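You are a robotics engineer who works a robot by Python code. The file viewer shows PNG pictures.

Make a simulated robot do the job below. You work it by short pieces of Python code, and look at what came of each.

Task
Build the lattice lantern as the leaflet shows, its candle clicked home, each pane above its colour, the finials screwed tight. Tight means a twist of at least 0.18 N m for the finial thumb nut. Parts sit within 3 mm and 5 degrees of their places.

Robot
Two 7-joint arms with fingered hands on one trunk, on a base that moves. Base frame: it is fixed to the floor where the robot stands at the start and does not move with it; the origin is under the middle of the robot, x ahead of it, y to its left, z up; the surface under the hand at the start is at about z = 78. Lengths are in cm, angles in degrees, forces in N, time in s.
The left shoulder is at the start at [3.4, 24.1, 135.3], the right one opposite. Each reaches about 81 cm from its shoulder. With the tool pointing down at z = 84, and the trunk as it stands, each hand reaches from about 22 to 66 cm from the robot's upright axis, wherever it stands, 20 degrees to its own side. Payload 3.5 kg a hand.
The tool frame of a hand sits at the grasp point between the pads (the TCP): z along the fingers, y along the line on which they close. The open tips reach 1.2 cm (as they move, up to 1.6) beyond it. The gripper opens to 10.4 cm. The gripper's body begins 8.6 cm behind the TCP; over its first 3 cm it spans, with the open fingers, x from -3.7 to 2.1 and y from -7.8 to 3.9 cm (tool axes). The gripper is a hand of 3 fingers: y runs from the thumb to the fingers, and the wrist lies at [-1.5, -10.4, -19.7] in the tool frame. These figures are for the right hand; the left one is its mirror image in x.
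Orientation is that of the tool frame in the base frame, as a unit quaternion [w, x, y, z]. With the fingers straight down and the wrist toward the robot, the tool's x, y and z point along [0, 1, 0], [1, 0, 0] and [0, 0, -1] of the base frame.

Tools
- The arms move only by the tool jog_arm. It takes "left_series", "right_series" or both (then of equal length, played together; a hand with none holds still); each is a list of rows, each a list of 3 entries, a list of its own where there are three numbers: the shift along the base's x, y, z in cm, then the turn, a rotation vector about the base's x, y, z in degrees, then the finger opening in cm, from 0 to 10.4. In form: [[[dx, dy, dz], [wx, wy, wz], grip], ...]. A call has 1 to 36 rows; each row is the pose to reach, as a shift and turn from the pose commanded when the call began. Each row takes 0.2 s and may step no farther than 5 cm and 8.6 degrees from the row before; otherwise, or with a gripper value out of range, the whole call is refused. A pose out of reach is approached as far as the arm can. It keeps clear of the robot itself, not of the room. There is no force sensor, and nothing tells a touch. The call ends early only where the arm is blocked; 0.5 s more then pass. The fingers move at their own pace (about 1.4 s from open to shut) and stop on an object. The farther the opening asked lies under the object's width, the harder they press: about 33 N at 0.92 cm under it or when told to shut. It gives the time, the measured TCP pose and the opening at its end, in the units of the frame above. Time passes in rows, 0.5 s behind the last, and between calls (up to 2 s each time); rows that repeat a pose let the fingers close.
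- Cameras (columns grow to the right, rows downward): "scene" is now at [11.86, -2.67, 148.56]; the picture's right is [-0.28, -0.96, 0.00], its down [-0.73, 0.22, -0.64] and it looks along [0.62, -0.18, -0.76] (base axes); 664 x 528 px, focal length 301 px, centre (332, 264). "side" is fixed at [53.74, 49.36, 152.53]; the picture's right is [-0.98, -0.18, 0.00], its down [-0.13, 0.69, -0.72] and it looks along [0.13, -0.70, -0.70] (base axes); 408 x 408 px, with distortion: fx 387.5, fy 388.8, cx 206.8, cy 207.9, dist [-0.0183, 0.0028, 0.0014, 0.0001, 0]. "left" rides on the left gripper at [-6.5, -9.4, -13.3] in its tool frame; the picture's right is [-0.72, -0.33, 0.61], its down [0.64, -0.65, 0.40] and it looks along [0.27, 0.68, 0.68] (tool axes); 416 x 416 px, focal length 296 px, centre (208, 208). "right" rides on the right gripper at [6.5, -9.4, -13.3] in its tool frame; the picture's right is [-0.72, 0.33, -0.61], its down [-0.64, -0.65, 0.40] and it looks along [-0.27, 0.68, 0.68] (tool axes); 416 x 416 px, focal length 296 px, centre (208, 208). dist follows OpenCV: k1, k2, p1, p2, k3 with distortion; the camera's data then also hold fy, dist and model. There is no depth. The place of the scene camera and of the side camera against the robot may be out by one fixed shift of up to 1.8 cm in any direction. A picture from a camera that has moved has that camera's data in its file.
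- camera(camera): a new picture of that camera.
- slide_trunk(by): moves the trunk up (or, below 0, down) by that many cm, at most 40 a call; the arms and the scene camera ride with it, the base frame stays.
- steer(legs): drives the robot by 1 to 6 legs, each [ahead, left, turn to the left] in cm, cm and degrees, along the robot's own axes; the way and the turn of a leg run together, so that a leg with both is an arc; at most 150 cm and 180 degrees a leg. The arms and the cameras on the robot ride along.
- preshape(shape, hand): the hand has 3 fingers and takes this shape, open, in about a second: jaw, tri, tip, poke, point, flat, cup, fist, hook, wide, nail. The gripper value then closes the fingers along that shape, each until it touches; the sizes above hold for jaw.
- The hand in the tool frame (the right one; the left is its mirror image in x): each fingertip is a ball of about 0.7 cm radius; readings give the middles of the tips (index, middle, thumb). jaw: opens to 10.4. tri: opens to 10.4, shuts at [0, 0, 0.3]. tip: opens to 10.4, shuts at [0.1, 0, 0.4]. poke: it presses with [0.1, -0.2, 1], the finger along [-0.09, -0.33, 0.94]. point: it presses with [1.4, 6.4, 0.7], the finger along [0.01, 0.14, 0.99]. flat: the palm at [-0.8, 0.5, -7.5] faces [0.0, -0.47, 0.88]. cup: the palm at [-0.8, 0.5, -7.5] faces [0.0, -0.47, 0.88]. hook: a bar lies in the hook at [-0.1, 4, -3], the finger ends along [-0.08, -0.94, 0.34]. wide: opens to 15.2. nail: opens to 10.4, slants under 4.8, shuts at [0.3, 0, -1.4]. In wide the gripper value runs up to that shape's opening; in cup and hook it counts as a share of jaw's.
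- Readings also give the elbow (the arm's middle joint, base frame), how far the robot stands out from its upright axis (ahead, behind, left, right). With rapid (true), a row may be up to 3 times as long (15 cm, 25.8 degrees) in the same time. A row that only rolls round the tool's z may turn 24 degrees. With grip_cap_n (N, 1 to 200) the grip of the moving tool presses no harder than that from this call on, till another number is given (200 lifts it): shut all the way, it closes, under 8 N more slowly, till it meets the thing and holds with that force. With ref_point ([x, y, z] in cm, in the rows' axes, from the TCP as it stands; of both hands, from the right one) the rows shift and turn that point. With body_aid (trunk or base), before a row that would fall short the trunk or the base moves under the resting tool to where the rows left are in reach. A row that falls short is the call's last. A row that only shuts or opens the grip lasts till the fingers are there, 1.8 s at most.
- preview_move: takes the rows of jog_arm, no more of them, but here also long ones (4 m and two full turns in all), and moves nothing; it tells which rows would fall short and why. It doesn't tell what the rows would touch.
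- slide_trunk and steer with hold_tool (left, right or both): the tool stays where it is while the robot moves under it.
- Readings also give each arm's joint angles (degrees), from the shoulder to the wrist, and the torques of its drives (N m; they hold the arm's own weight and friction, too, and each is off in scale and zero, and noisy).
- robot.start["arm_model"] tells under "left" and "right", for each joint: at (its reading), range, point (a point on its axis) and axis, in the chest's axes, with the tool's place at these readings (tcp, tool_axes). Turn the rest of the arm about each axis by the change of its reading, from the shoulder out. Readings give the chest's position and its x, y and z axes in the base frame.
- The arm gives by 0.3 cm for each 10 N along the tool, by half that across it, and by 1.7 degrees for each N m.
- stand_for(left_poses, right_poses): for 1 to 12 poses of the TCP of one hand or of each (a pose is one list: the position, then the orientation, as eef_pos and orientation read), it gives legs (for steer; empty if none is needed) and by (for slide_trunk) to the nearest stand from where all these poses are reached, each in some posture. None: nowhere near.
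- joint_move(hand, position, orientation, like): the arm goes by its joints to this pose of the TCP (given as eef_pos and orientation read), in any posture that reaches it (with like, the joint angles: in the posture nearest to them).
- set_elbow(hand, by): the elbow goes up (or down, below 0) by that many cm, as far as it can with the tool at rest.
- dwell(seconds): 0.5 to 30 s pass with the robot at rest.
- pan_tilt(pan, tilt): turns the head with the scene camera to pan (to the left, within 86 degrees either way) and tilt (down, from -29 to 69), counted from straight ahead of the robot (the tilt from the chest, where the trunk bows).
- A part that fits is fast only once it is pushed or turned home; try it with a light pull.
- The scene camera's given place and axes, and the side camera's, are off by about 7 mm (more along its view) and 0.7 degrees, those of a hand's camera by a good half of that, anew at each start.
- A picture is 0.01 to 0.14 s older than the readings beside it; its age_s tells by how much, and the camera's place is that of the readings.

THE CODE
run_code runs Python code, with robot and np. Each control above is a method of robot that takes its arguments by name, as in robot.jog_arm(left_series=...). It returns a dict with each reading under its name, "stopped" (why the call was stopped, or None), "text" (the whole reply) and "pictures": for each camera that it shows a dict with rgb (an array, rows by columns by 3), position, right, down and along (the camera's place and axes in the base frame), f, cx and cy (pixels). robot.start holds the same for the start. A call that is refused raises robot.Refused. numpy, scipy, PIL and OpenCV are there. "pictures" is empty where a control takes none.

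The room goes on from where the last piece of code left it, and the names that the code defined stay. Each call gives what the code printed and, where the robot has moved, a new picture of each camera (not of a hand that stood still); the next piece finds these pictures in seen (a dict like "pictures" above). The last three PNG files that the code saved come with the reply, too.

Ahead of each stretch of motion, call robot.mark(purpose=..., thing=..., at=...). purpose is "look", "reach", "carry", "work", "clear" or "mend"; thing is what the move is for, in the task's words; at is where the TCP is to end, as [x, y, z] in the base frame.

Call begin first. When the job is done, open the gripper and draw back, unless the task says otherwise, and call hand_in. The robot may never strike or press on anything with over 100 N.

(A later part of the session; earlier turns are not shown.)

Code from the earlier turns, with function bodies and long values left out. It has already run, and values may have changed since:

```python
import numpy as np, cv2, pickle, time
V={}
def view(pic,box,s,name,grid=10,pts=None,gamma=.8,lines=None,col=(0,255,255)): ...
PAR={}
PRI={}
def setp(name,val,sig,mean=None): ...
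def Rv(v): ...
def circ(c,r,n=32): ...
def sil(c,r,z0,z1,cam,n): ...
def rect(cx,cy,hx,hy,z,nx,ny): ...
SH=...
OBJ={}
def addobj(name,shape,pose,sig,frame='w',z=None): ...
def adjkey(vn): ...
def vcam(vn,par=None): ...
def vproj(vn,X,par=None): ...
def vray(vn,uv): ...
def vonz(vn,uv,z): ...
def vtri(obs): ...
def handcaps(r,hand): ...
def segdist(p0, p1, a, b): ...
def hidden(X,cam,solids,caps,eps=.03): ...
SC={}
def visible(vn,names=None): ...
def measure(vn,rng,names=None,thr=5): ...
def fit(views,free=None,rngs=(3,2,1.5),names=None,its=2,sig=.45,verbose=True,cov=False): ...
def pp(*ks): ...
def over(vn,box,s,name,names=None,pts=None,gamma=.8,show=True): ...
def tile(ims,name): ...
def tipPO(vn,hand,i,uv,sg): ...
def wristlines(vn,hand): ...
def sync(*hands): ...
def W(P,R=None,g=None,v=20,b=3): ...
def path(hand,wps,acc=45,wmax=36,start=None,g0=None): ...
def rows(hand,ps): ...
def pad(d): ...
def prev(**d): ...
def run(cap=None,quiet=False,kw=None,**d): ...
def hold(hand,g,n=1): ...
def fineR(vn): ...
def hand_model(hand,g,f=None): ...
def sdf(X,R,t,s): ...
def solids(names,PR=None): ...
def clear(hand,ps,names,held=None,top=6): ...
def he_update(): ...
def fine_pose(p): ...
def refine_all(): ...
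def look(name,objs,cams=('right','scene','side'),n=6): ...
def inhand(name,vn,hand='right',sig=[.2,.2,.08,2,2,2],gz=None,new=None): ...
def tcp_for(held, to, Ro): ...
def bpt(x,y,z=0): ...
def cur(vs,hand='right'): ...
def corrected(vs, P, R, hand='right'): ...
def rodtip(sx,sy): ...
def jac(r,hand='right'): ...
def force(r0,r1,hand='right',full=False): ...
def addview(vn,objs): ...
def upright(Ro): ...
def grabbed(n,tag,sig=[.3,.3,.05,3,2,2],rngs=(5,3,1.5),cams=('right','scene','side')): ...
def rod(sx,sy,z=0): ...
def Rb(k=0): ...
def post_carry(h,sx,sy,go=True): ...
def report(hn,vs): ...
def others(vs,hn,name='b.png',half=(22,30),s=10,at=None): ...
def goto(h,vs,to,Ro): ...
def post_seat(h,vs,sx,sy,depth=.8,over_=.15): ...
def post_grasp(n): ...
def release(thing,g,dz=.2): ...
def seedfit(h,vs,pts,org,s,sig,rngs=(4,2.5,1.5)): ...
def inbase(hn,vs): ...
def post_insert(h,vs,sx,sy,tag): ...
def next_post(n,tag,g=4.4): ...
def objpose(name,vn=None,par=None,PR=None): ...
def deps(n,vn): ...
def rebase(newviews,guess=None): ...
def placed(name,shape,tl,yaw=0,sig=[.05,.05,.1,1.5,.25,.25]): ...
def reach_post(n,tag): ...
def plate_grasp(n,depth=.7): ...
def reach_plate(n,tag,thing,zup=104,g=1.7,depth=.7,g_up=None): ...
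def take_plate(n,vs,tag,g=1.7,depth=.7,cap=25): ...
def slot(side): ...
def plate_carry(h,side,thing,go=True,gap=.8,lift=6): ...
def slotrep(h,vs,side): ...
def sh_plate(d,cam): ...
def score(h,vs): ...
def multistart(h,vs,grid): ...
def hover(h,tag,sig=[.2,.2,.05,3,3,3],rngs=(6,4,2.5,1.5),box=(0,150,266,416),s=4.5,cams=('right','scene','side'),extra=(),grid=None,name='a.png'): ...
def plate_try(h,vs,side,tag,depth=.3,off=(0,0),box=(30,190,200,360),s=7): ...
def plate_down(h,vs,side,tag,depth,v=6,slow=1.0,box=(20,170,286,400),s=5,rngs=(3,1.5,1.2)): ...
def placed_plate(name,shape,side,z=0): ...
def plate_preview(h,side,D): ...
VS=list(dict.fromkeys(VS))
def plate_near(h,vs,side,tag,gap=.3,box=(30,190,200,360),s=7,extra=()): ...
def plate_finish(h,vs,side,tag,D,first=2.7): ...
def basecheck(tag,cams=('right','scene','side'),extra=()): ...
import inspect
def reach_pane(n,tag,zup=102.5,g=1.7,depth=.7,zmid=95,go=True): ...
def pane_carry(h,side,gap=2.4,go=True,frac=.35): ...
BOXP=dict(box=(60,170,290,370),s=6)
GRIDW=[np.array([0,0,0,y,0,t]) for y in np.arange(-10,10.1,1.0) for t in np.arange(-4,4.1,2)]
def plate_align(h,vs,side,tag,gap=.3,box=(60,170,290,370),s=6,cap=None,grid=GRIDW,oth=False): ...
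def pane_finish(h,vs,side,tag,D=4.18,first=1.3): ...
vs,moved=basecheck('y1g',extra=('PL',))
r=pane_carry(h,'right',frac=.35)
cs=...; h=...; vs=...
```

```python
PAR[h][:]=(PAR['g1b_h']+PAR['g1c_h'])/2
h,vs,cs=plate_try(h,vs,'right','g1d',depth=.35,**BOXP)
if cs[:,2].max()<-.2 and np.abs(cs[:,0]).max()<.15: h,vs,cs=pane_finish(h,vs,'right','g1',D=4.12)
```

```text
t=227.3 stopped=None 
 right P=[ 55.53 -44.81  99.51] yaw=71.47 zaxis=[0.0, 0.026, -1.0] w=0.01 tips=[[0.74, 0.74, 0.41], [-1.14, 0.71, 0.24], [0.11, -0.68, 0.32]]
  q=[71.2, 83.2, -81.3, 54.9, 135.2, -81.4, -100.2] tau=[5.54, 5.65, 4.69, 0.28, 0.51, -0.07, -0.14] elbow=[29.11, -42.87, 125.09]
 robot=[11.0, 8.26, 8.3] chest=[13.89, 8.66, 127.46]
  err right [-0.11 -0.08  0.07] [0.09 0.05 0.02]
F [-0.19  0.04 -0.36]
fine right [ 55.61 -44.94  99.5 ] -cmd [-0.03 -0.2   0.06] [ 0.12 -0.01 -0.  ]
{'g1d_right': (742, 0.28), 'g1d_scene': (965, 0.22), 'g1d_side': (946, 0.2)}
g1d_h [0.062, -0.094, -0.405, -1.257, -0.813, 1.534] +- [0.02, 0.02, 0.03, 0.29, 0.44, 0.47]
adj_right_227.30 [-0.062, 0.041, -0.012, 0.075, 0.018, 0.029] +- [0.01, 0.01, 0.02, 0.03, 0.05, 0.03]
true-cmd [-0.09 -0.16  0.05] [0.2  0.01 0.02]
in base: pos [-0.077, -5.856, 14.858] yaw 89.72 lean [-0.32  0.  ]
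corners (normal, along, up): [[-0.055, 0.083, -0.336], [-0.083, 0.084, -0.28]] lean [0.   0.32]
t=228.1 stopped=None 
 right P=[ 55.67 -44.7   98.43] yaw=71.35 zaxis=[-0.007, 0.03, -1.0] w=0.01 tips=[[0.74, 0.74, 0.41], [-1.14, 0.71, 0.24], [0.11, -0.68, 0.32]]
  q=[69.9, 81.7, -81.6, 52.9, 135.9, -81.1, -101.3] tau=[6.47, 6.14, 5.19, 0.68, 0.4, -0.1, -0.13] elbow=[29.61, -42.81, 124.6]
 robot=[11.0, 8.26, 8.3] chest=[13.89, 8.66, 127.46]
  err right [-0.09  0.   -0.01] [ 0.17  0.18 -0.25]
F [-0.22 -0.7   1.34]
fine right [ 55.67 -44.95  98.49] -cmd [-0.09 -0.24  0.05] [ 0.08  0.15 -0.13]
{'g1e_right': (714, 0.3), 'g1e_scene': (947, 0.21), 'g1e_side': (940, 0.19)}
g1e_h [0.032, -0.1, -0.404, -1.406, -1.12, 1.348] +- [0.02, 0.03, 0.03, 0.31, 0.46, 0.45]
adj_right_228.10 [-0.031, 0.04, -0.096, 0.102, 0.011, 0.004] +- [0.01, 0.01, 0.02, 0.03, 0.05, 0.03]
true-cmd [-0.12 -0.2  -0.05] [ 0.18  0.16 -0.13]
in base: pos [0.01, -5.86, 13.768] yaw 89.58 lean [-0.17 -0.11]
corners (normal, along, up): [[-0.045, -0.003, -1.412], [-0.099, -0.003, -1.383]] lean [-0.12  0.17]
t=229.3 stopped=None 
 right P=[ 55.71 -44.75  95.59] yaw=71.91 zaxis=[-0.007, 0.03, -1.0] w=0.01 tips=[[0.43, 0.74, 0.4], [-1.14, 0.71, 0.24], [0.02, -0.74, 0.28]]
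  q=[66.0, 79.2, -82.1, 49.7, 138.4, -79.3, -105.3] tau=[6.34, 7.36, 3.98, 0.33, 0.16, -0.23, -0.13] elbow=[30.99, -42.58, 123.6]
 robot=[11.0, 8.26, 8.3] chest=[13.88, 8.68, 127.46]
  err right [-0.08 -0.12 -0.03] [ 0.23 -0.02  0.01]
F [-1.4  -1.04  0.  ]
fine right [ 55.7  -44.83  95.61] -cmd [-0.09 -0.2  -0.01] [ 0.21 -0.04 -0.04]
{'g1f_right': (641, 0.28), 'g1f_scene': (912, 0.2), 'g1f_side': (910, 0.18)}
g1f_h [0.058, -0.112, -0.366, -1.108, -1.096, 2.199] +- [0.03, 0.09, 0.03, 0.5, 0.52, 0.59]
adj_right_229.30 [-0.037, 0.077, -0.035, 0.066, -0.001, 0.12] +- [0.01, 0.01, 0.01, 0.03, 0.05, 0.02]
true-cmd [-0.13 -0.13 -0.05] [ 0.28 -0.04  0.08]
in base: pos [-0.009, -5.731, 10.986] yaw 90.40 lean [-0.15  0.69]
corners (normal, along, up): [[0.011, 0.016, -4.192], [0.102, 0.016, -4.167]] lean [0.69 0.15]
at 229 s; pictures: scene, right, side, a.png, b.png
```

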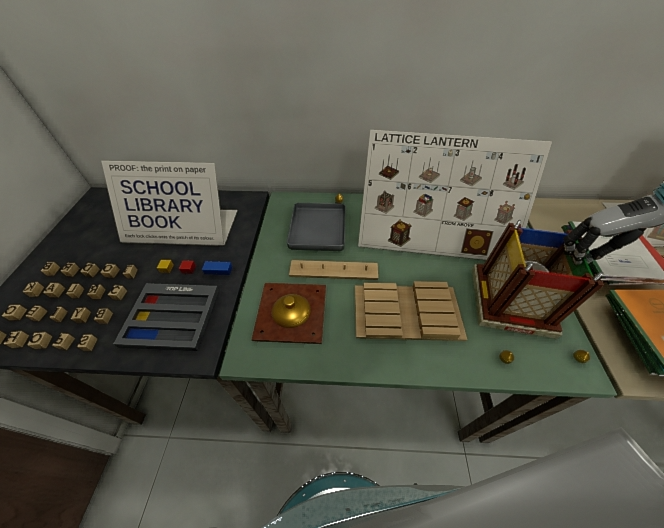

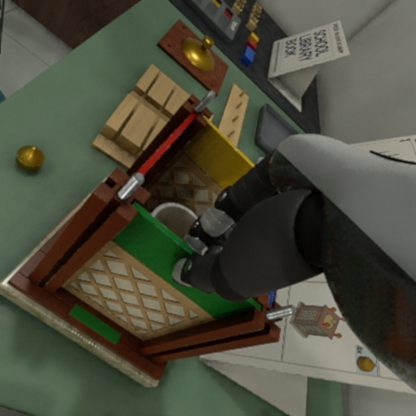

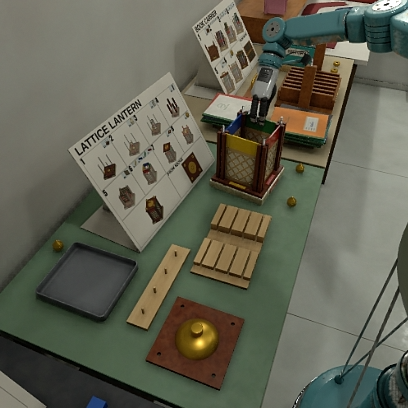

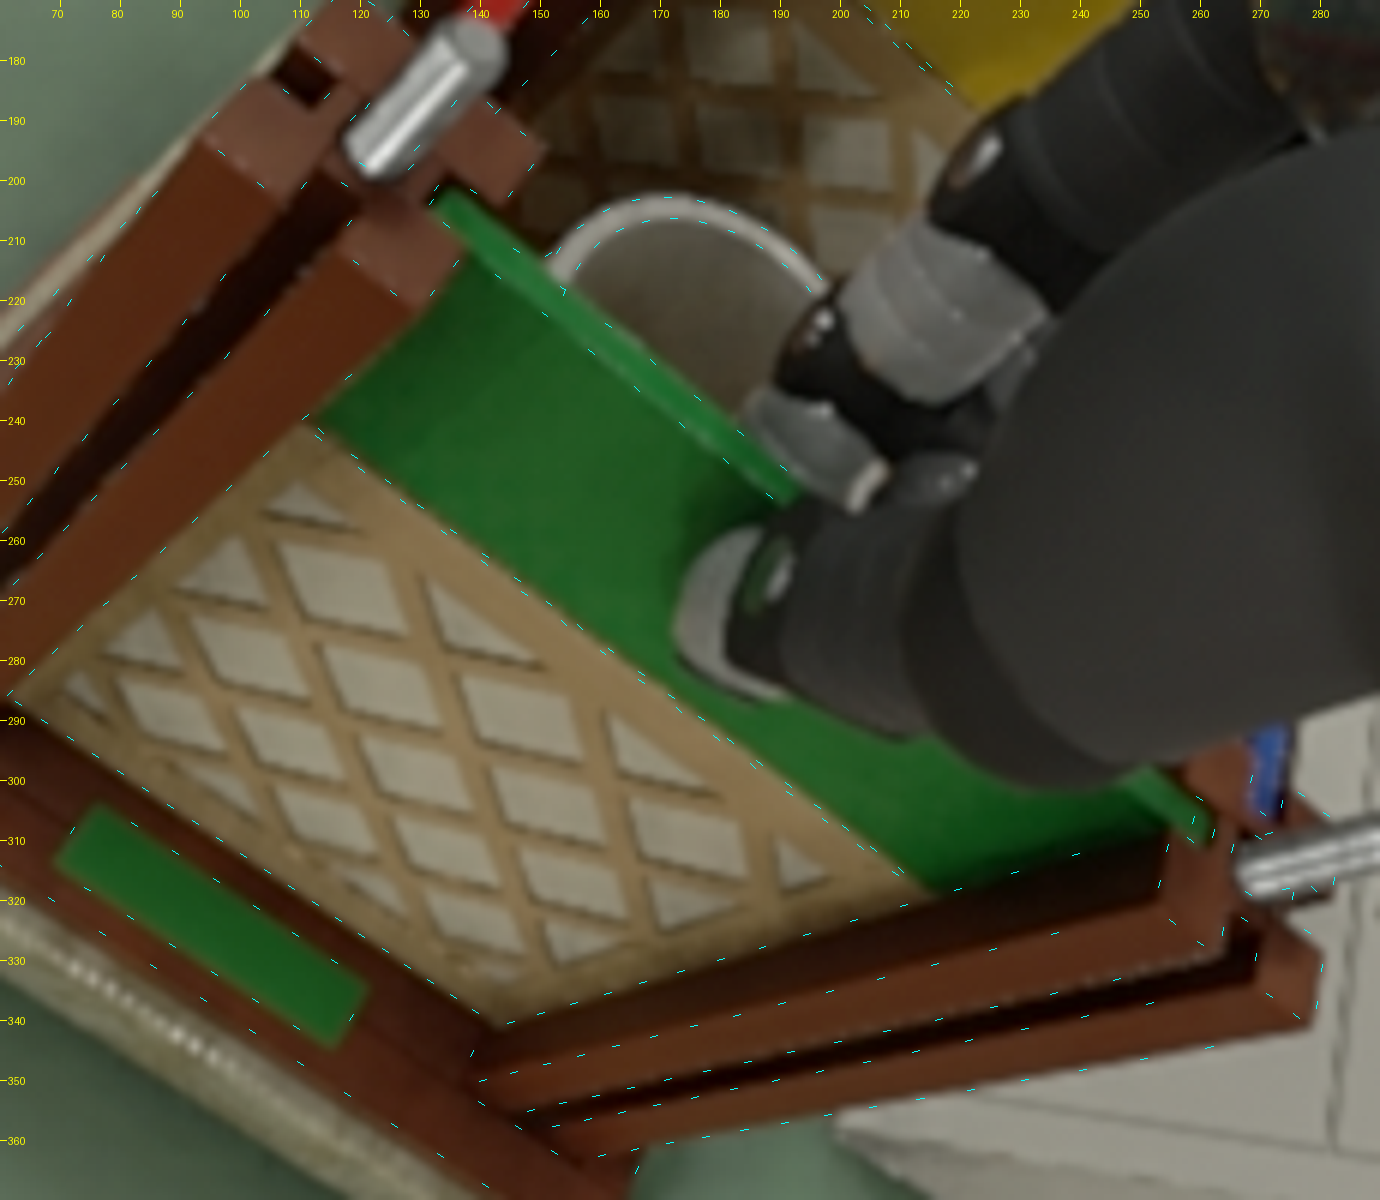

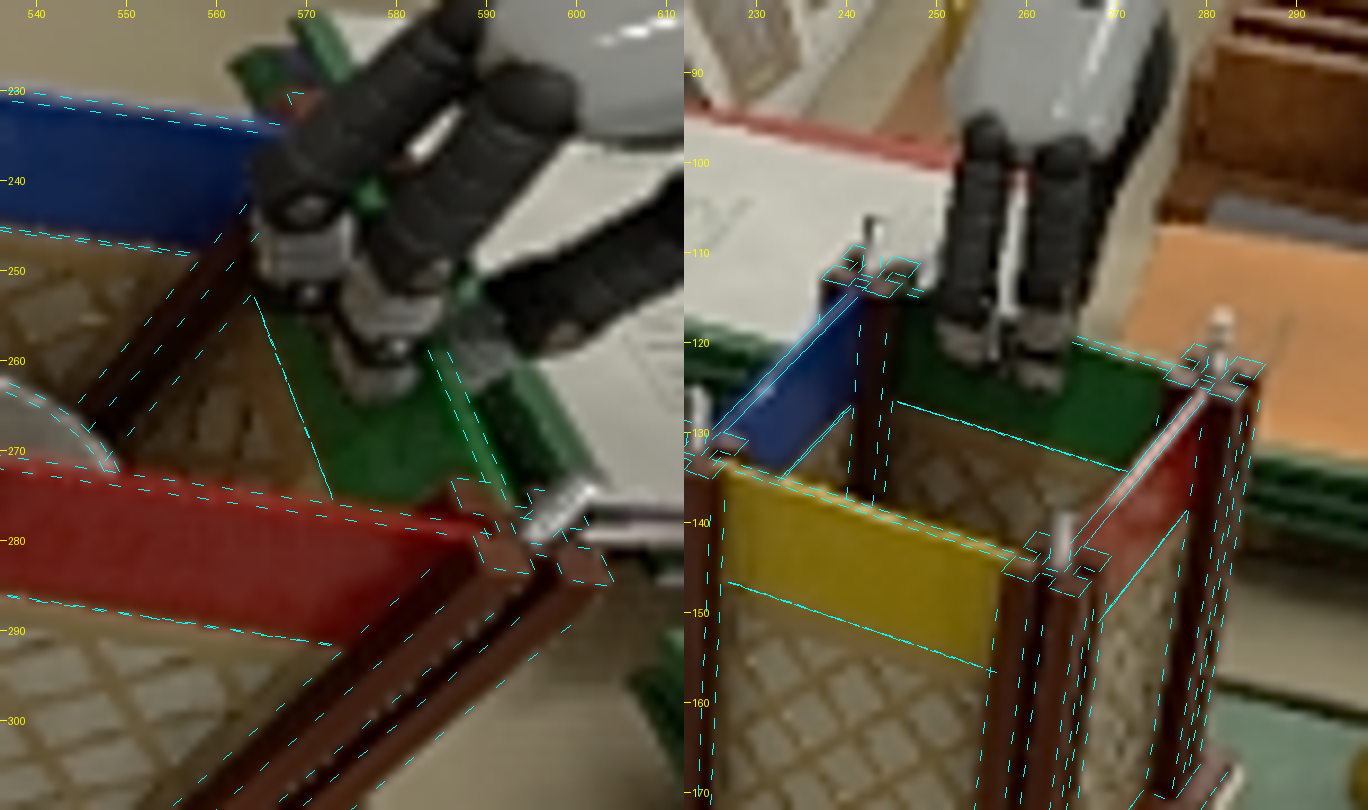

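```python
placed_plate('PR','pane','right',11.02); release('pane',1.7,dz=.05); vs,moved=basecheck('g1g',extra=('PR',))
print(PAR['roof'],PAR['d_roof'],PRI['d_roof'][1])
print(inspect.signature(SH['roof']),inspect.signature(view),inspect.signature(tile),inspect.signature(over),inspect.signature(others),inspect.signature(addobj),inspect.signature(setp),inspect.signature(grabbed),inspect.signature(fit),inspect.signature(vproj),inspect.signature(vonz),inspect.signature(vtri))
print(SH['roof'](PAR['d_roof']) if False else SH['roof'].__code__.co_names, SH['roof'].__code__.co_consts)
Rr,tr=objpose('roof'); kn=tr+[0,0,4]
lst=[]
for vn in V:
    if V[vn]['cam'] in('right','left'):
        try:
            uv=np.ravel(vproj(vn,kn[None] if False else kn))
            c=vray(vn,uv)[0] if False else None
            if 20<uv[0]<396 and 20<uv[1]<396: lst.append((vn,uv.round()))
        except Exception as e: print(e); break
print(lst)
```

```text
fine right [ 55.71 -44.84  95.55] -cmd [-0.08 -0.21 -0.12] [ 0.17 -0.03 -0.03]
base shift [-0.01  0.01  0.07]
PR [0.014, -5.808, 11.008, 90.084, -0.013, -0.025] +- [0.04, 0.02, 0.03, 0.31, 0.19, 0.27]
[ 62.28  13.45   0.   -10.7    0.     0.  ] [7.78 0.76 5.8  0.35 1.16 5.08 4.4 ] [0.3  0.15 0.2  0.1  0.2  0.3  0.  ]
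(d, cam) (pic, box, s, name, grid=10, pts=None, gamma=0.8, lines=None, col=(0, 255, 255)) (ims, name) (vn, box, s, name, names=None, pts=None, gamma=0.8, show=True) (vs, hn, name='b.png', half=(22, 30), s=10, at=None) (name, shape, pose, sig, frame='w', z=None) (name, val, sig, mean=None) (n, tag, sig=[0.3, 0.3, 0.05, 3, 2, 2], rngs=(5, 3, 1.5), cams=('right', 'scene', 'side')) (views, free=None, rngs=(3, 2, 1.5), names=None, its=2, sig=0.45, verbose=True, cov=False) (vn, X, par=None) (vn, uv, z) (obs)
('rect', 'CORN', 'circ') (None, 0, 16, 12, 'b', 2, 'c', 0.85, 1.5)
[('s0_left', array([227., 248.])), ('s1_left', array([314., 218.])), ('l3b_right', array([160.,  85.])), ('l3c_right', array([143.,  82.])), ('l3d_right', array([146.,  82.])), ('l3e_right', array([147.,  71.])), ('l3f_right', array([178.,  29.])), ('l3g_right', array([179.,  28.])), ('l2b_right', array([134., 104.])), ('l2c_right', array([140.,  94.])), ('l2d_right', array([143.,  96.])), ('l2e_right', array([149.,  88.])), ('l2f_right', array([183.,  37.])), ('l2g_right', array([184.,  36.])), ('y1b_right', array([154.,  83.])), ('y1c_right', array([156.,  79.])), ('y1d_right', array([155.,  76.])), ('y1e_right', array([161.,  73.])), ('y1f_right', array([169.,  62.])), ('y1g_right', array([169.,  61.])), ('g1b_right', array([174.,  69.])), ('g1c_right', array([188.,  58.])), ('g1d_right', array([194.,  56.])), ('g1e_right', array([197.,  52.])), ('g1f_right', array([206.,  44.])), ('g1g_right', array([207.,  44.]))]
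at 231 s; pictures: scene, right, side
```

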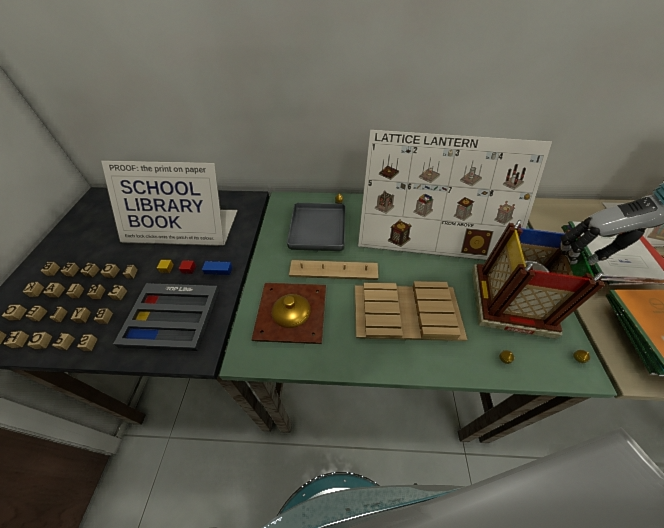

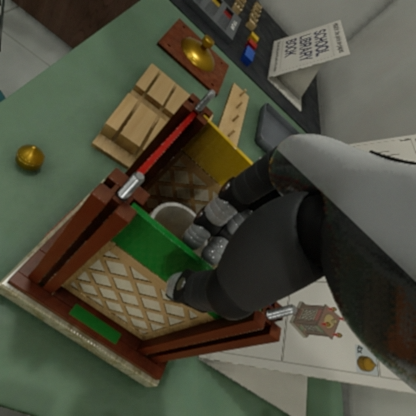

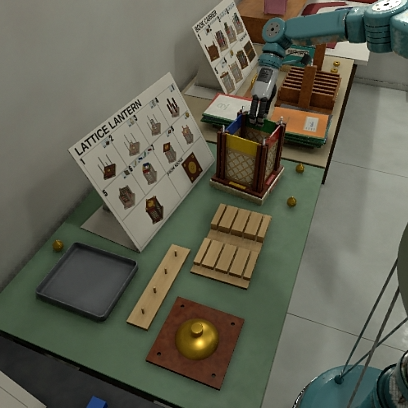

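```python
def zoomat(vn,X,half,s,name=None,ov=True,names=None):
    u,v=np.ravel(vproj(vn,np.array(X,float))); b=(int(u-half),int(v-half),int(u+half),int(v+half))
    return over(vn,b,s,'t.png',names=(names if ov else []),show=False)
ims=[zoomat(vn,tr+[0,0,3],hf,s) for vn,hf,s in (('l2f_right',42,8),('y1f_right',42,8))]
print(type(ims[0])); tile(ims,'a.png')
nA=np.array([44.7,-31.1,79.2]); nB=np.array([42.5,-46.6,79.2])
ims=[zoomat(vn,nA,22,15,ov=False) for vn in ('g1g_right','l3f_right')]; tile(ims,'b.png')
```

```text
<class 'PIL.Image.Image'>
at 231 s; pictures: a.png, t.png, b.png
```

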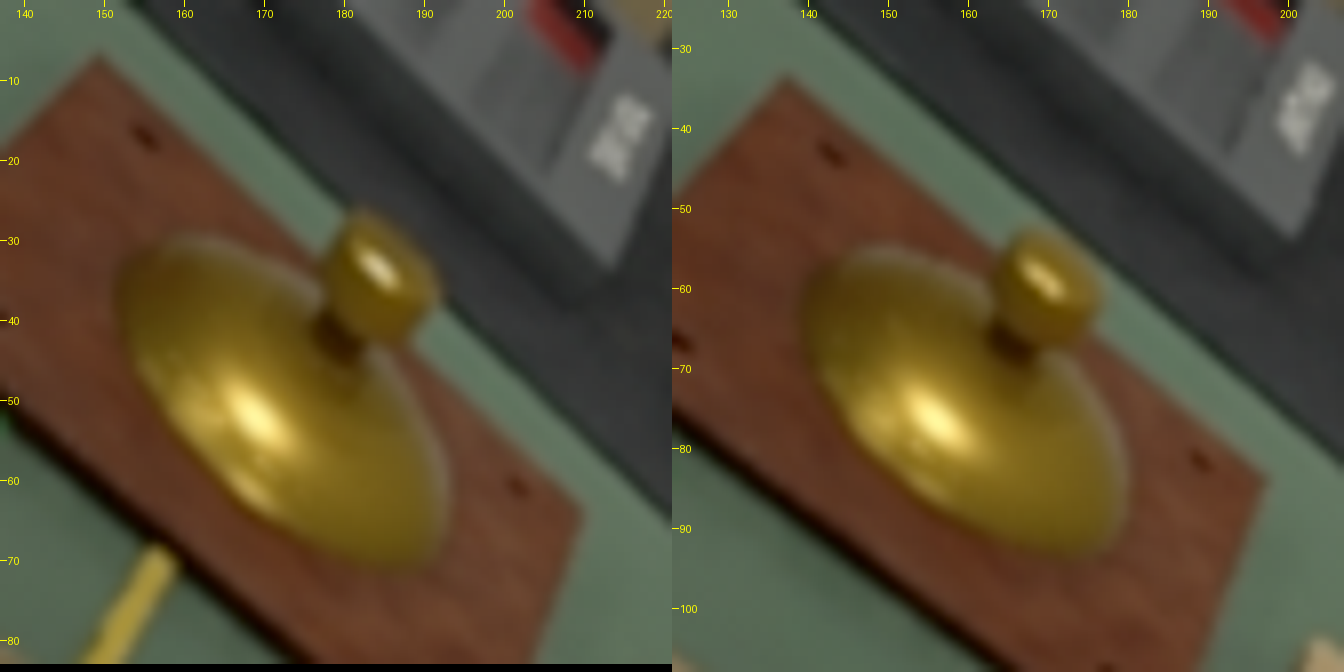

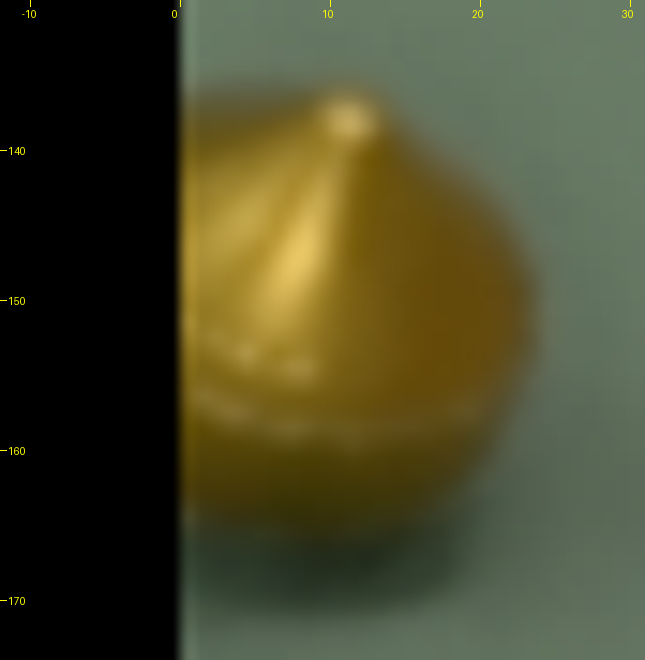

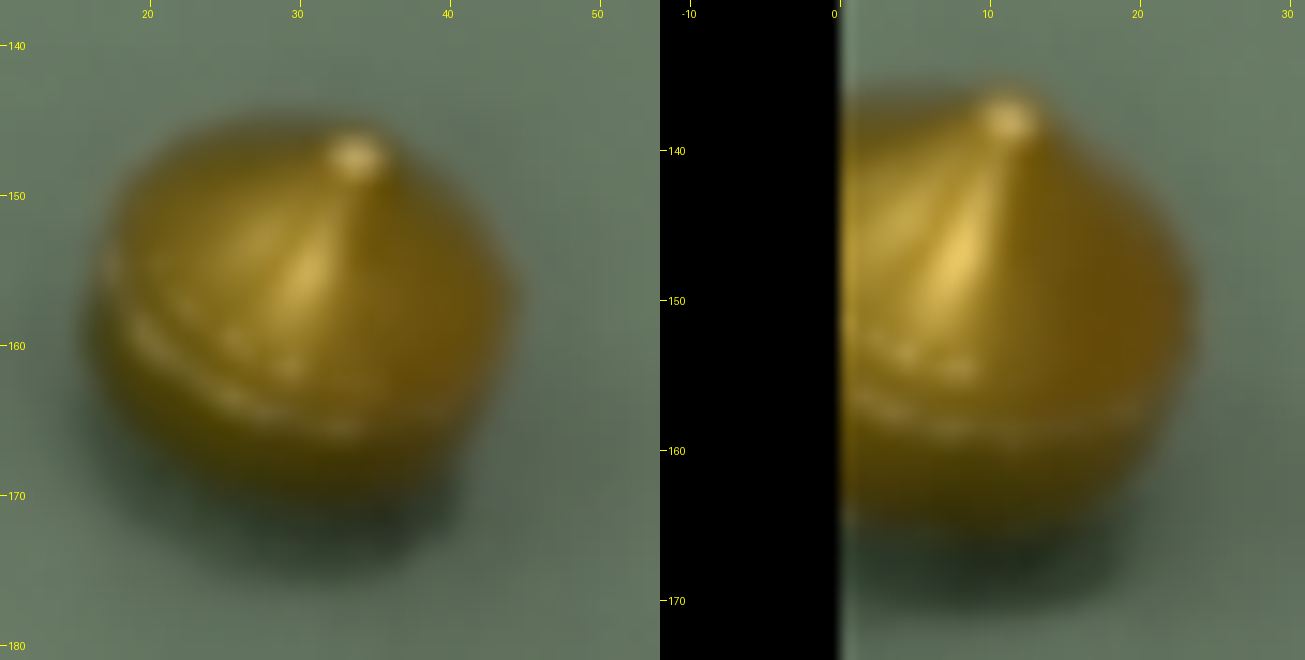

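```python
for nm in ('roof','cand','chim'):
    o=SH[nm](PAR['d_'+nm],np.array([-20.,0,30]))
    print(nm,PAR['d_'+nm],type(o),len(o))
    for e in o:
        print('  ',type(e),[ (np.shape(x) if hasattr(x,'shape') else x) for x in e][:12] if isinstance(e,(list,tuple)) else np.shape(e))
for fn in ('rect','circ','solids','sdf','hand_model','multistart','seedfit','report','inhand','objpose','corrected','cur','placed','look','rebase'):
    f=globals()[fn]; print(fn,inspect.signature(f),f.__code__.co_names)
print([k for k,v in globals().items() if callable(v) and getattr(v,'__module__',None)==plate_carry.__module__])
```

```text
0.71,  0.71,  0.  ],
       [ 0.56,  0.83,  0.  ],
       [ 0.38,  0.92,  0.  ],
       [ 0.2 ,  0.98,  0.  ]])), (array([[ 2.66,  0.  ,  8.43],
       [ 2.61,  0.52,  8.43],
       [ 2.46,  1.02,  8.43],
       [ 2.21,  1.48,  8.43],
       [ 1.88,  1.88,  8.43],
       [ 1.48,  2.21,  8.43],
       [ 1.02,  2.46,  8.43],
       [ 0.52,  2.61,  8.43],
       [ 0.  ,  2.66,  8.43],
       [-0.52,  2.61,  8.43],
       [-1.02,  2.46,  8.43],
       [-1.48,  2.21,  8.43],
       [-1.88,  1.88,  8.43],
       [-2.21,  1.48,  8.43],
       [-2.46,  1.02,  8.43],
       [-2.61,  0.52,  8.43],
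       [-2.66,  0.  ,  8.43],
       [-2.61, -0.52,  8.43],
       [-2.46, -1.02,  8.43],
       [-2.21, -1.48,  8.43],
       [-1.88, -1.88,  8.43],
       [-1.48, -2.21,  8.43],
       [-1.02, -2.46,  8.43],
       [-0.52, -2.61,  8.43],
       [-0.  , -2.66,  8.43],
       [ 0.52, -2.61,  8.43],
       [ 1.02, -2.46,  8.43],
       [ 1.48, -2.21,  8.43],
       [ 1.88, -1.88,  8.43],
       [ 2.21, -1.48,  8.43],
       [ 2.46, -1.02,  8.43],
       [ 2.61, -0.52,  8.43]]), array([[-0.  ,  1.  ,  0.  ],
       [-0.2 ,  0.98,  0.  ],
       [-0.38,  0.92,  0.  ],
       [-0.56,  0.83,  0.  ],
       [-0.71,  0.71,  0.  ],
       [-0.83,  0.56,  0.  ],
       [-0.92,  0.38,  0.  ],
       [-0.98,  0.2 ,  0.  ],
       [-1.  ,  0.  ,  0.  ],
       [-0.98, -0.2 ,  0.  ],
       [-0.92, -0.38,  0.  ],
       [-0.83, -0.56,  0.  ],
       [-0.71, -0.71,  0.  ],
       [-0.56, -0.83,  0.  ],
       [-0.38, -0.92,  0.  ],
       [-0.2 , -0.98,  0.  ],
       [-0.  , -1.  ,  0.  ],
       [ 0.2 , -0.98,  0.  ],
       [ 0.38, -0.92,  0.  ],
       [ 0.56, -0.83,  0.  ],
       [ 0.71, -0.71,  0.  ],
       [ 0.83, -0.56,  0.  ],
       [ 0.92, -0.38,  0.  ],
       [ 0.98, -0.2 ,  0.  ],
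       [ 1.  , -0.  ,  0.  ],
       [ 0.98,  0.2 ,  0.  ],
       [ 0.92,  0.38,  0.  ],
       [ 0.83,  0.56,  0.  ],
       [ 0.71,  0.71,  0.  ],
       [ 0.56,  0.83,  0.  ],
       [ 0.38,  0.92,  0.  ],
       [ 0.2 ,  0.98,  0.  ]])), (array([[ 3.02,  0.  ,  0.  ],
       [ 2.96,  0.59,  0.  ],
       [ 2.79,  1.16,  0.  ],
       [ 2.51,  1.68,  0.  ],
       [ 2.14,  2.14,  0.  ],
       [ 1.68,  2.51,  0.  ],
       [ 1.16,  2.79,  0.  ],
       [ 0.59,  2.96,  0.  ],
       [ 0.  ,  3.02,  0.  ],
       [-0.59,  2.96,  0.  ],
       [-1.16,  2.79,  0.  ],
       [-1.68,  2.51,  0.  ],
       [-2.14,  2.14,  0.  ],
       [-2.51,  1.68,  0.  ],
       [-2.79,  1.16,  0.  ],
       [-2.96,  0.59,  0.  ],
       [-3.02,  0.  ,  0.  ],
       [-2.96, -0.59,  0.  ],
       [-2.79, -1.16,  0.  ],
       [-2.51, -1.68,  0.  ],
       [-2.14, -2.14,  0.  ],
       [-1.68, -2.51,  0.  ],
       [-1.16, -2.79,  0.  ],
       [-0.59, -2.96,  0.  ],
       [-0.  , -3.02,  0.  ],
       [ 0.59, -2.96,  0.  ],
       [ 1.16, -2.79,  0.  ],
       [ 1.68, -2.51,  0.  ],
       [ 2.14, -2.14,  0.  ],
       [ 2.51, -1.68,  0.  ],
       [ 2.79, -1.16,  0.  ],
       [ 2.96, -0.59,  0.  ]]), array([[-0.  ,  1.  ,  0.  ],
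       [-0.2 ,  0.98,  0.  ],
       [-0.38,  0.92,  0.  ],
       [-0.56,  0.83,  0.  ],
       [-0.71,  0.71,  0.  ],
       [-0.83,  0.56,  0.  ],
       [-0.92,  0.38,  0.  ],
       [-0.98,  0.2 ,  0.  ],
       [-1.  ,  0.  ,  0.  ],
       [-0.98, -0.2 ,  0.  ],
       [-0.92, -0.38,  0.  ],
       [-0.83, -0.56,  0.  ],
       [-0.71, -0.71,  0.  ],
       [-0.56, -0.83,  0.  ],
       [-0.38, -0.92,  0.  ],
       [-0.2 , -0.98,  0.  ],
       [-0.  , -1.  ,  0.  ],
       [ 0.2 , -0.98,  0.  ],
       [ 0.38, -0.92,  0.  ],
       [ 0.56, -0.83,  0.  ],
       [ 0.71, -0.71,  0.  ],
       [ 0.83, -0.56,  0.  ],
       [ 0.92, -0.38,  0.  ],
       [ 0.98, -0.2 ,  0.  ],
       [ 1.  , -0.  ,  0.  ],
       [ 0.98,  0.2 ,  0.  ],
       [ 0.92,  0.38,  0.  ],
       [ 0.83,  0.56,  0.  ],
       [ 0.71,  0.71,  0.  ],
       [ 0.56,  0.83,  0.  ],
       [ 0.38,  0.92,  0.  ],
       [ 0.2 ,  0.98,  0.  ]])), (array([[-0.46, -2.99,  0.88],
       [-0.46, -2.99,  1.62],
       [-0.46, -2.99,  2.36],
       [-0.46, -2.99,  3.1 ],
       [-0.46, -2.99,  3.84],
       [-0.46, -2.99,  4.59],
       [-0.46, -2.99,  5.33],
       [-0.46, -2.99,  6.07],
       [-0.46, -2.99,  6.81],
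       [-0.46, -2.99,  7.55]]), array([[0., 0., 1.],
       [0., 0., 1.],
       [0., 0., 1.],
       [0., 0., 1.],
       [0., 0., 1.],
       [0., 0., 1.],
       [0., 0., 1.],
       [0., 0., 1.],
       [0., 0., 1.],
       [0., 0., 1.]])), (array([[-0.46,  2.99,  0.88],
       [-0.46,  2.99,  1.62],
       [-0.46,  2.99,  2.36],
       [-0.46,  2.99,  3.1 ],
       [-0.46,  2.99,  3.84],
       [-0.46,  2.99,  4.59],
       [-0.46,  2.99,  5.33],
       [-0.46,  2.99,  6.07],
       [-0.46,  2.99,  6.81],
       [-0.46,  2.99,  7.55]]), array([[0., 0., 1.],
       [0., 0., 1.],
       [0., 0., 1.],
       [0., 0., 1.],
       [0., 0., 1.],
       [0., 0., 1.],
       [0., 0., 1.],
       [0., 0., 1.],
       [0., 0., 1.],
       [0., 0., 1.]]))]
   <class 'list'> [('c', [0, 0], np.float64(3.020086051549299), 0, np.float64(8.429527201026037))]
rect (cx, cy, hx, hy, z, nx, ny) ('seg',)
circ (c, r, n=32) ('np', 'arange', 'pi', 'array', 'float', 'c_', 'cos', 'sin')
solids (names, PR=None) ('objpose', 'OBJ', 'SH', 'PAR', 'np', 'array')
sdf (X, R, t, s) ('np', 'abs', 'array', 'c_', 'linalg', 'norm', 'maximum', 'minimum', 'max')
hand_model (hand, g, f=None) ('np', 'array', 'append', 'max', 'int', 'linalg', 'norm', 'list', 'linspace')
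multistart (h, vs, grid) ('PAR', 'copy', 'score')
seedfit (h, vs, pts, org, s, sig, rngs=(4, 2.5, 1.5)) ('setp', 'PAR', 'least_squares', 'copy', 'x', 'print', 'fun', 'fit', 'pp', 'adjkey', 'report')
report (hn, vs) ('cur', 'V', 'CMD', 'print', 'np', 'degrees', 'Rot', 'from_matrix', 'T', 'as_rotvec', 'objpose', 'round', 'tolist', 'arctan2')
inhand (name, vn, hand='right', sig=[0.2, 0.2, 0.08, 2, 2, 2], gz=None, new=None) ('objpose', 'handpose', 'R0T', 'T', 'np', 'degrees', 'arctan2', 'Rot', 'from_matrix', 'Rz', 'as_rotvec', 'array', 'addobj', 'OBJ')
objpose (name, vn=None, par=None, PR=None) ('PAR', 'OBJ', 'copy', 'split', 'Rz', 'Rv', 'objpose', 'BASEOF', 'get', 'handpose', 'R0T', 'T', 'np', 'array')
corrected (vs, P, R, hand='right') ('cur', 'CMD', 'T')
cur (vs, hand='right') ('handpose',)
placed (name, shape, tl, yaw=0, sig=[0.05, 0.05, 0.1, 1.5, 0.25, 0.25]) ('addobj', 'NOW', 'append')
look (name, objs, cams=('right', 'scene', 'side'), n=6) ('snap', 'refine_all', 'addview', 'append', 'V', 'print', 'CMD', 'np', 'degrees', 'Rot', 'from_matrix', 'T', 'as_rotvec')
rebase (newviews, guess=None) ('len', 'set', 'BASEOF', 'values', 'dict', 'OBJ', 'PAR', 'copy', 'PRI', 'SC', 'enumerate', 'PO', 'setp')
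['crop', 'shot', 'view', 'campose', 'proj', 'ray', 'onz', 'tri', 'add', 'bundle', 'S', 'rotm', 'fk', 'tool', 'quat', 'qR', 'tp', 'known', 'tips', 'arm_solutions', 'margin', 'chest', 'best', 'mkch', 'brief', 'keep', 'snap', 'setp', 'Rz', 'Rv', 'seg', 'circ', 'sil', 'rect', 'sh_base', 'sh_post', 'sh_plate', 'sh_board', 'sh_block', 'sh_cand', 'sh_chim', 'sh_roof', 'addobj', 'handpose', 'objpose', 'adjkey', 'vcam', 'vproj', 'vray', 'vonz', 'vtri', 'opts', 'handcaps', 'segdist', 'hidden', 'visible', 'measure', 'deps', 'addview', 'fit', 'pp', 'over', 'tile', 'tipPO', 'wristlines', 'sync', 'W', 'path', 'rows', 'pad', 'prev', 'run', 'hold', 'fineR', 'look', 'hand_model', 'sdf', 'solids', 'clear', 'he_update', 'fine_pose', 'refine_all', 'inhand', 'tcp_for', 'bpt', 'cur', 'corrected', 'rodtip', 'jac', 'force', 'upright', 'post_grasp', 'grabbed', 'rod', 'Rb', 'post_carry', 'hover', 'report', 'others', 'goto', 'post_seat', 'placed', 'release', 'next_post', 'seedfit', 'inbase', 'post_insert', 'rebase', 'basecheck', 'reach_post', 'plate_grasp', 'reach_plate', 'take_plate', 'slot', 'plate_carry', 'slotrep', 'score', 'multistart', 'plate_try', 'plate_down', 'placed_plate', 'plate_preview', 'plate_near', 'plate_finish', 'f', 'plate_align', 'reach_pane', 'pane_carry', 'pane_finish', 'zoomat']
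at 231 s; pictures: none, as the robot has not moved
```

```python
o=SH['roof'](PAR['d_roof'],np.array([-20.,0,30])); print([(len(e[0]),e[0][0].round(2).tolist(),len(e)) for e in o[0]],o[1])
o=SH['cand'](PAR['d_cand'],np.array([-20.,0,30])); print(PAR['d_cand'],[(len(e[0]),e[0][0].round(2).tolist(),len(e)) for e in o[0]],o[1])
o=SH['base'](PAR['d_base'],np.array([-20.,0,30])); print(PAR['d_base'],[(len(e[0]),e[0][0].round(2).tolist(),len(e)) for e in o[0]],o[1])
import dis
dis.dis(sil)
print(OBJ['roof'],OBJ['base'],OBJ['PR'],PRI['roof'],OBJ['g1f_h'])
print(len(VS),VS)
```

```text
[(16, [-6.42, -7.78, 0.76], 2), (16, [-6.42, 7.78, 0.76], 2), (16, [-7.78, -6.42, 0.76], 2), (16, [7.78, -6.42, 0.76], 2), (12, [6.14, 5.8, 0.76], 2), (12, [6.14, -5.8, 0.76], 2), (12, [-5.45, 5.8, 0.76], 2), (12, [-5.45, -5.8, 0.76], 2), (16, [1.16, 0.0, 5.08], 2)] [('b', [0, 0, np.float64(0.37979244989637384)], [np.float64(7.77861237832831), np.float64(7.77861237832831), np.float64(0.37979244989637384)]), ('c', [0, 0], np.float64(1.1602436070214355), np.float64(0.7595848997927477), np.float64(5.0759193238982165)), ('c', [0, 0], np.float64(3.74), np.float64(0.7595848997927477), np.float64(2.2595848997927477))]
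[1.89 3.41] [(32, [1.89, 0.0, 3.41], 2), (32, [1.89, 0.0, 0.0], 2), (5, [-0.18, -1.89, 0.51], 2), (5, [-0.18, 1.89, 0.51], 2)] [('c', [0, 0], np.float64(1.8948747903212653), 0, np.float64(3.412485894996697)), ('c', [0, 0], 0.45, np.float64(3.412485894996697), np.float64(5.212485894996697))]
[ 5.79  7.98  1.26  7.07  2.53  0.53  3.52  3.05  0.81  1.9   0.27  0.28 17.09  0.7 ] [(16, [-6.58, -7.98, 0.0], 2), (16, [-6.58, 7.98, 0.0], 2), (16, [-7.98, -6.58, 0.0], 2), (16, [7.98, -6.58, 0.0], 2), (1, [-7.07, -2.53, 0.0], 2), (1, [-7.07, 2.53, 0.0], 2), (6, [-7.6, -1.86, 0.0], 2), (6, [-6.54, -1.86, 0.0], 2), (6, [-1.86, -7.6, 0.0], 2), (6, [-1.86, -6.54, 0.0], 2), (1, [-2.53, -7.07, 0.0], 2), (1, [2.53, -7.07, 0.0], 2), (1, [7.07, -2.53, 0.0], 2), (1, [7.07, 2.53, 0.0], 2), (6, [6.54, -1.86, 0.0], 2), (6, [7.6, -1.86, 0.0], 2), (6, [-1.86, 6.54, 0.0], 2), (6, [-1.86, 7.6, 0.0], 2), (1, [-2.53, 7.07, 0.0], 2), (1, [2.53, 7.07, 0.0], 2), (3, [5.06, 4.54, 0.0], 2), (3, [5.06, 7.05, 0.0], 2), (3, [4.54, 5.06, 0.0], 2), (3, [7.05, 5.06, 0.0], 2), (20, [5.85, 5.52, 2.11], 2), (20, [5.73, 6.06, 2.11], 2), (3, [5.06, -7.05, 0.0], 2), (3, [5.06, -4.54, 0.0], 2), (3, [4.54, -6.53, 0.0], 2), (3, [7.05, -6.53, 0.0], 2), (20, [5.73, -6.06, 2.11], 2), (20, [5.85, -5.52, 2.11], 2), (3, [-6.53, 4.54, 0.0], 2), (3, [-6.53, 7.05, 0.0], 2), (3, [-7.05, 5.06, 0.0], 2), (3, [-4.54, 5.06, 0.0], 2), (20, [-5.69, 5.53, 2.11], 2), (20, [-5.9, 6.05, 2.11], 2), (3, [-6.53, -7.05, 0.0], 2), (3, [-6.53, -4.54, 0.0], 2), (3, [-7.05, -6.53, 0.0], 2), (3, [-4.54, -6.53, 0.0], 2), (20, [-5.9, -6.05, 2.11], 2), (20, [-5.69, -5.53, 2.11], 2), (32, [3.52, 0.0, 0.81], 2), (32, [3.05, 0.0, 0.81], 2), (24, [1.9, 0.0, 0.27], 2)] [('b', [0, 0, np.float64(-1.85)], [np.float64(7.978500653787111), np.float64(7.978500653787111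), 1.5]), ('c', [np.float64(5.792010925513584), np.float64(5.792010925513584)], np.float64(0.2778857139247886), 0, np.float64(17.091390248903235)), ('c', [np.float64(5.792010925513584), np.float64(-5.792010925513584)], np.float64(0.2778857139247886), 0, np.float64(17.091390248903235)), ('c', [np.float64(-5.792010925513584), np.float64(5.792010925513584)], np.float64(0.2778857139247886), 0, np.float64(17.091390248903235)), ('c', [np.float64(-5.792010925513584), np.float64(-5.792010925513584)], np.float64(0.2778857139247886), 0, np.float64(17.091390248903235))]
 17           RESUME                   0

 18           LOAD_FAST                4 (cam)
              LOAD_CONST               0 (None)
              LOAD_CONST               1 (2)
              BINARY_SLICE
              LOAD_GLOBAL              0 (np)
              LOAD_ATTR                3 (array + NULL|self)
              LOAD_FAST                0 (c)
              LOAD_CONST               0 (None)
              LOAD_CONST               1 (2)
              BINARY_SLICE
              CALL                     1
              BINARY_OP               10 (-)
              STORE_FAST               6 (d)
              LOAD_GLOBAL              0 (np)
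              LOAD_ATTR                4 (linalg)
              LOAD_ATTR                7 (norm + NULL|self)
              LOAD_FAST                6 (d)
              CALL                     1
              STORE_FAST               7 (D)
              LOAD_GLOBAL              0 (np)
              LOAD_ATTR                9 (arctan2 + NULL|self)
              LOAD_FAST                6 (d)
              LOAD_CONST               2 (1)
              BINARY_SUBSCR
              LOAD_FAST                6 (d)
              LOAD_CONST               3 (0)
              BINARY_SUBSCR
              CALL                     2
              STORE_FAST               8 (a0)
              LOAD_GLOBAL              0 (np)
              LOAD_ATTR               11 (arccos + NULL|self)
              LOAD_GLOBAL             13 (min + NULL)
              LOAD_CONST               2 (1)
              LOAD_FAST_LOAD_FAST     23 (r, D)
              BINARY_OP               11 (/)
              CALL                     2
              CALL                     1
              STORE_FAST               9 (b)
              BUILD_LIST               0
              STORE_FAST              10 (o)

 19           LOAD_FAST_LOAD_FAST    137 (a0, b)
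              BINARY_OP                0 (+)
              LOAD_FAST_LOAD_FAST    137 (a0, b)
              BINARY_OP               10 (-)
              BUILD_TUPLE              2
              GET_ITER
      L1:     FOR_ITER                94 (to L2)
              STORE_FAST              11 (a)

 20           LOAD_FAST                0 (c)
              LOAD_CONST               3 (0)
              BINARY_SUBSCR
              LOAD_FAST                1 (r)
              LOAD_GLOBAL              0 (np)
              LOAD_ATTR               15 (cos + NULL|self)
              LOAD_FAST               11 (a)
              CALL                     1
              BINARY_OP                5 (*)
              BINARY_OP                0 (+)
              LOAD_FAST                0 (c)
              LOAD_CONST               2 (1)
              BINARY_SUBSCR
              LOAD_FAST                1 (r)
              LOAD_GLOBAL              0 (np)
              LOAD_ATTR               17 (sin + NULL|self)
              LOAD_FAST               11 (a)
              CALL                     1
              BINARY_OP                5 (*)
              BINARY_OP                0 (+)
              STORE_FAST_STORE_FAST  220 (y, x)
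              LOAD_FAST               10 (o)
              LOAD_ATTR               19 (append + NULL|self)
              LOAD_GLOBAL             21 (seg + NULL)
              LOAD_FAST_LOAD_FAST    205 (x, y)
              LOAD_FAST                2 (z0)
              BUILD_LIST               3
              LOAD_FAST_LOAD_FAST    205 (x, y)
              LOAD_FAST                3 (z1)
              BUILD_LIST               3
              LOAD_FAST                5 (n)
              CALL                     3
              CALL                     1
              POP_TOP
              JUMP_BACKWARD           96 (to L1)

 19   L2:     END_FOR
              POP_TOP

 21           LOAD_FAST               10 (o)
              RETURN_VALUE
{'shape': 'roof', 'frame': 'w', 'z': 'zt'} {'shape': 'base', 'frame': 'w', 'z': None} {'shape': 'pane', 'frame': 'b', 'z': None} (array([ 62.25,  13.2 ,   0.  , -10.7 ,   0.  ,   0.  ]), array([1., 1., 0., 3., 0., 0.])) {'shape': 'pane', 'frame': 'right', 'z': None, 'gz': np.float64(3.112493239196685)}
56 ['s0_scene', 's0_side', 's0_left', 's0_right', 's1_scene', 's1_side', 's1_left', 's1_right', 'c1_right', 'c1_scene', 'c1_side', 'c2_right', 'c3_right', 'c3_scene', 'c3_side', 'h1_right', 'h1_scene', 'h1_side', 'h2_right', 'h3_right', 'p1a_right', 'p1b_right', 'p1b_scene', 'p1b_side', 'p3a0_right', 'p3b_right', 'p3b_scene', 'p3b_side', 'p4a0_right', 'p4b_right', 'p4b_scene', 'p4b_side', 'p3f_right', 'p3g_right', 'p4e_right', 'p4f_right', 'p2c_right', 'p2b_right', 'p1d_right', 'l4a0_right', 'l4a_right', 'l4b_right', 'l4b_scene', 'l4b_side', 'l3a0_right', 'l3b_right', 'l3b_scene', 'l3b_side', 'l4c_right', 'l3a_right', 'l2a0_right', 'l1a0_right', 'b1a0_right', 'r1a0_right', 'y1a0_right', 'g1a0_right']
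at 231 s; pictures: none, as the robot has not moved
```

```python
def arc(c,r,a0,half,n):
    t=a0+np.radians(np.linspace(-half,half,n)); return (np.c_[c[0]+r*np.cos(t),c[1]+r*np.sin(t),np.full(n,c[2])],np.c_[-np.sin(t),np.cos(t),np.zeros(n)])
def sh_roof2(d,cam):
    hw,th,ho,hr,kr,kt,dr,kb=d; a0=np.arctan2(cam[1],cam[0])
    E=rect(0,0,hw,hw,th,16,16)+[circ([sx*ho,sy*ho,th],hr,12) for sx in(1,-1) for sy in(1,-1)]
    E+=[circ([0,0,kt],kr,16),arc([0,0,kb],kr,a0,60,7),arc([0,0,th],dr,a0,85,18)]+sil([0,0],kr,kb,kt-.15,cam,4)
    E+=rect(0,0,hw,hw,0,12,12)
    return E,[('b',[0,0,th/2],[hw,hw,th/2]),('c',[0,0],kr,kb,kt),('c',[0,0],dr*.85,th,th+1.2),('c',[0,0],dr*.55,th,th+2)]
def sh_nut(d,cam):
    r,hb,hc=d; a0=np.arctan2(cam[1],cam[0])
    E=[arc([0,0,hb],r,a0,140,22),arc([0,0,0],r,a0,75,12)]+sil([0,0],r,0,hb,cam,3)
    return E,[('c',[0,0],r*.98,0,hb),('c',[0,0],r*.55,hb,hb+(hc-hb)*.45),('c',[0,0],r*.2,hb,hc)]
SH['roof']=sh_roof2; d=PAR['d_roof']; setp('d_roof',[*d[:7],3.75],[.3,.15,.2,.1,.2,.3,.3,.3])
SH['nut']=sh_nut; setp('d_nut',[1.33,1.1,2.5],[.2,.4,1e-4])
for n,p in dict(nA=(44.7,-31.1),nB=(42.5,-46.6),nC=(78.3,-53.3),nD=(101.2,-4.3)).items():
    addobj(n,'nut',[p[0],p[1],0,0,0,0],[.5,.5,0,0,0,0],'w',z='zt')
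def seen_in(X,vns,m=18):
    o=[]
    for vn in vns:
        C=vcam(vn); uv=np.ravel(vproj(vn,np.array(X,float))); 
        Hh,Ww=(528,664) if V[vn]['cam']=='scene' else (408,408) if V[vn]['cam']=='side' else (416,416)
        if m<uv[0]<Ww-m and m<uv[1]<Hh-m: o.append((vn,uv.round().astype(int).tolist()))
    return o
print(type(vcam('g1g_right')),[np.shape(x) for x in vcam('g1g_right')] if isinstance(vcam('g1g_right'),tuple) else vcam('g1g_right').keys())
hv=[v for v in V if V[v]['cam'] in('right','left')]
for n in ('nA','nB','nC','nD'): print(n,seen_in(objpose(n)[1]+[0,0,1],hv))
```

```text
<class 'tuple'> [(3, 3), (3,)]
nA [('h1_right', [42, 245]), ('h2_right', [52, 230]), ('g1d_right', [24, 178]), ('g1e_right', [26, 174]), ('g1f_right', [32, 161]), ('g1g_right', [32, 161])]
nB [('s0_right', [104, 374]), ('h1_right', [208, 320]), ('h2_right', [229, 315])]
nC [('s0_right', [219, 221]), ('s1_right', [284, 346]), ('c1_right', [373, 302]), ('c3_right', [258, 165]), ('c4_right', [271, 157]), ('c5_right', [272, 157]), ('h1_right', [252, 112]), ('h2_right', [265, 101]), ('h3_right', [242, 176]), ('h4_right', [246, 172]), ('p1a_right', [376, 373]), ('p1b_right', [136, 247]), ('p1c_right', [139, 246]), ('p1d_right', [196, 208]), ('p2a_right', [395, 394]), ('p2b_right', [181, 291]), ('p2c_right', [153, 274]), ('p2e_right', [158, 273]), ('p2f_right', [216, 232]), ('p3b_right', [161, 208]), ('p3c_right', [150, 204]), ('p3e_right', [154, 202]), ('p3f_right', [204, 157]), ('p3g_right', [204, 157]), ('p4b_right', [190, 235]), ('p4e_right', [199, 235]), ('p4f_right', [259, 201]), ('p4g_right', [258, 202]), ('l4a0_right', [328, 289]), ('l4a_right', [341, 287]), ('l4b_right', [159, 250]), ('l4c_right', [156, 253]), ('l4d_right', [158, 251]), ('l4e_right', [166, 248]), ('l4f_right', [216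, 217]), ('l4g_right', [216, 216]), ('l3a0_right', [330, 271]), ('l3a_right', [339, 270]), ('l2a0_right', [330, 257]), ('l2a_right', [341, 254]), ('l1a0_right', [331, 243]), ('l1a_right', [340, 240]), ('l1b_right', [172, 215]), ('l1c_right', [172, 215]), ('l1c2_right', [172, 215]), ('l1c3_right', [172, 229]), ('l1d_right', [174, 230]), ('l1e_right', [181, 224]), ('l1f_right', [226, 190]), ('l1g_right', [227, 189]), ('b1b_right', [171, 244]), ('b1c_right', [188, 257]), ('b1c2_right', [179, 253]), ('b1c3_right', [176, 249]), ('b1c4_right', [176, 249]), ('b1c5_right', [188, 275]), ('b1c6_right', [184, 259]), ('b1d_right', [184, 259]), ('b1e_right', [190, 254]), ('b1f_right', [203, 246]), ('b1g_right', [204, 246]), ('r1b_right', [198, 207]), ('r1c_right', [194, 193]), ('r1d_right', [197, 189]), ('r1e_right', [204, 191]), ('r1f_right', [214, 183]), ('r1g_right', [215, 183])]
nD [('s0_left', [228, 101]), ('s0_right', [96, 19]), ('s1_right', [157, 85]), ('s1_left', [311, 25]), ('c1_right', [115, 19]), ('p1a_right', [172, 110]), ('p2a_right', [199, 138]), ('p3a0_right', [216, 169]), ('p3a_right', [223, 163]), ('p4a0_right', [238, 191]), ('p4a_right', [248, 185]), ('l3b_right', [267, 208]), ('l3c_right', [259, 202]), ('l3d_right', [262, 203]), ('l3e_right', [265, 196]), ('l3f_right', [302, 174]), ('l3g_right', [303, 173]), ('l2b_right', [258, 237]), ('l2c_right', [263, 234]), ('l2d_right', [266, 237]), ('l2e_right', [274, 233]), ('l2f_right', [316, 208]), ('l2g_right', [317, 207]), ('b1a0_right', [206, 39]), ('b1a_right', [214, 28]), ('r1a0_right', [212, 33]), ('r1a_right', [221, 22]), ('y1a0_right', [219, 29]), ('y1b_right', [277, 232]), ('y1c_right', [288, 226]), ('y1d_right', [288, 223]), ('y1e_right', [295, 222]), ('y1f_right', [304, 218]), ('y1g_right', [305, 218]), ('g1a0_right',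 [223, 24]), ('g1b_right', [283, 201]), ('g1c_right', [299, 197]), ('g1d_right', [304, 196]), ('g1e_right', [308, 194]), ('g1f_right', [319, 191]), ('g1g_right', [319, 191])]
at 231 s; pictures: none, as the robot has not moved
```

```python
from PIL import Image, ImageDraw
def sheet(items,name,cols=6,half=22,s=5,names=None):
    ims=[]
    for vn,X,nm in items:
        im=zoomat(vn,X,half,s,names=nm); im=im.convert('RGB').resize((half*2*s,half*2*s)); ImageDraw.Draw(im).text((3,half*2*s-12),vn,fill=(255,255,255)); ims.append(im)
    w=half*2*s; S_=Image.new('RGB',(w*cols,w*((len(ims)+cols-1)//cols)))
    for i,im in enumerate(ims): S_.paste(im,((i%cols)*w,(i//cols)*w))
    S_.save(name)
NV={'nA':['h1_right','h2_right','g1d_right','g1e_right','g1g_right','g1g_scene','g1g_side','s0_scene'],
    'nB':['s0_right','h1_right','h2_right','g1g_scene','g1g_side','s0_scene'],
    'nC':['p1b_right','p1d_right','p3b_right','p3f_right','l1b_right','l1c3_right','l1d_right','c3_right','h3_right','p4b_right'],
    'nD':['s0_left','s1_left','s1_right','p1a_right','p2a_right','p3a0_right','b1a0_right','r1a0_right','y1a0_right','g1a0_right','g1g_scene','g1g_side']}
for n in NV:
    for vn in NV[n]:
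        if n not in SC[vn]: SC[vn]=list(SC[vn])+[n]
sheet([(vn,objpose(n)[1]+[0,0,1],[n]) for n in NV for vn in NV[n]],'a.png')
```

```text
at 231 s; pictures: t.png, a.png
```

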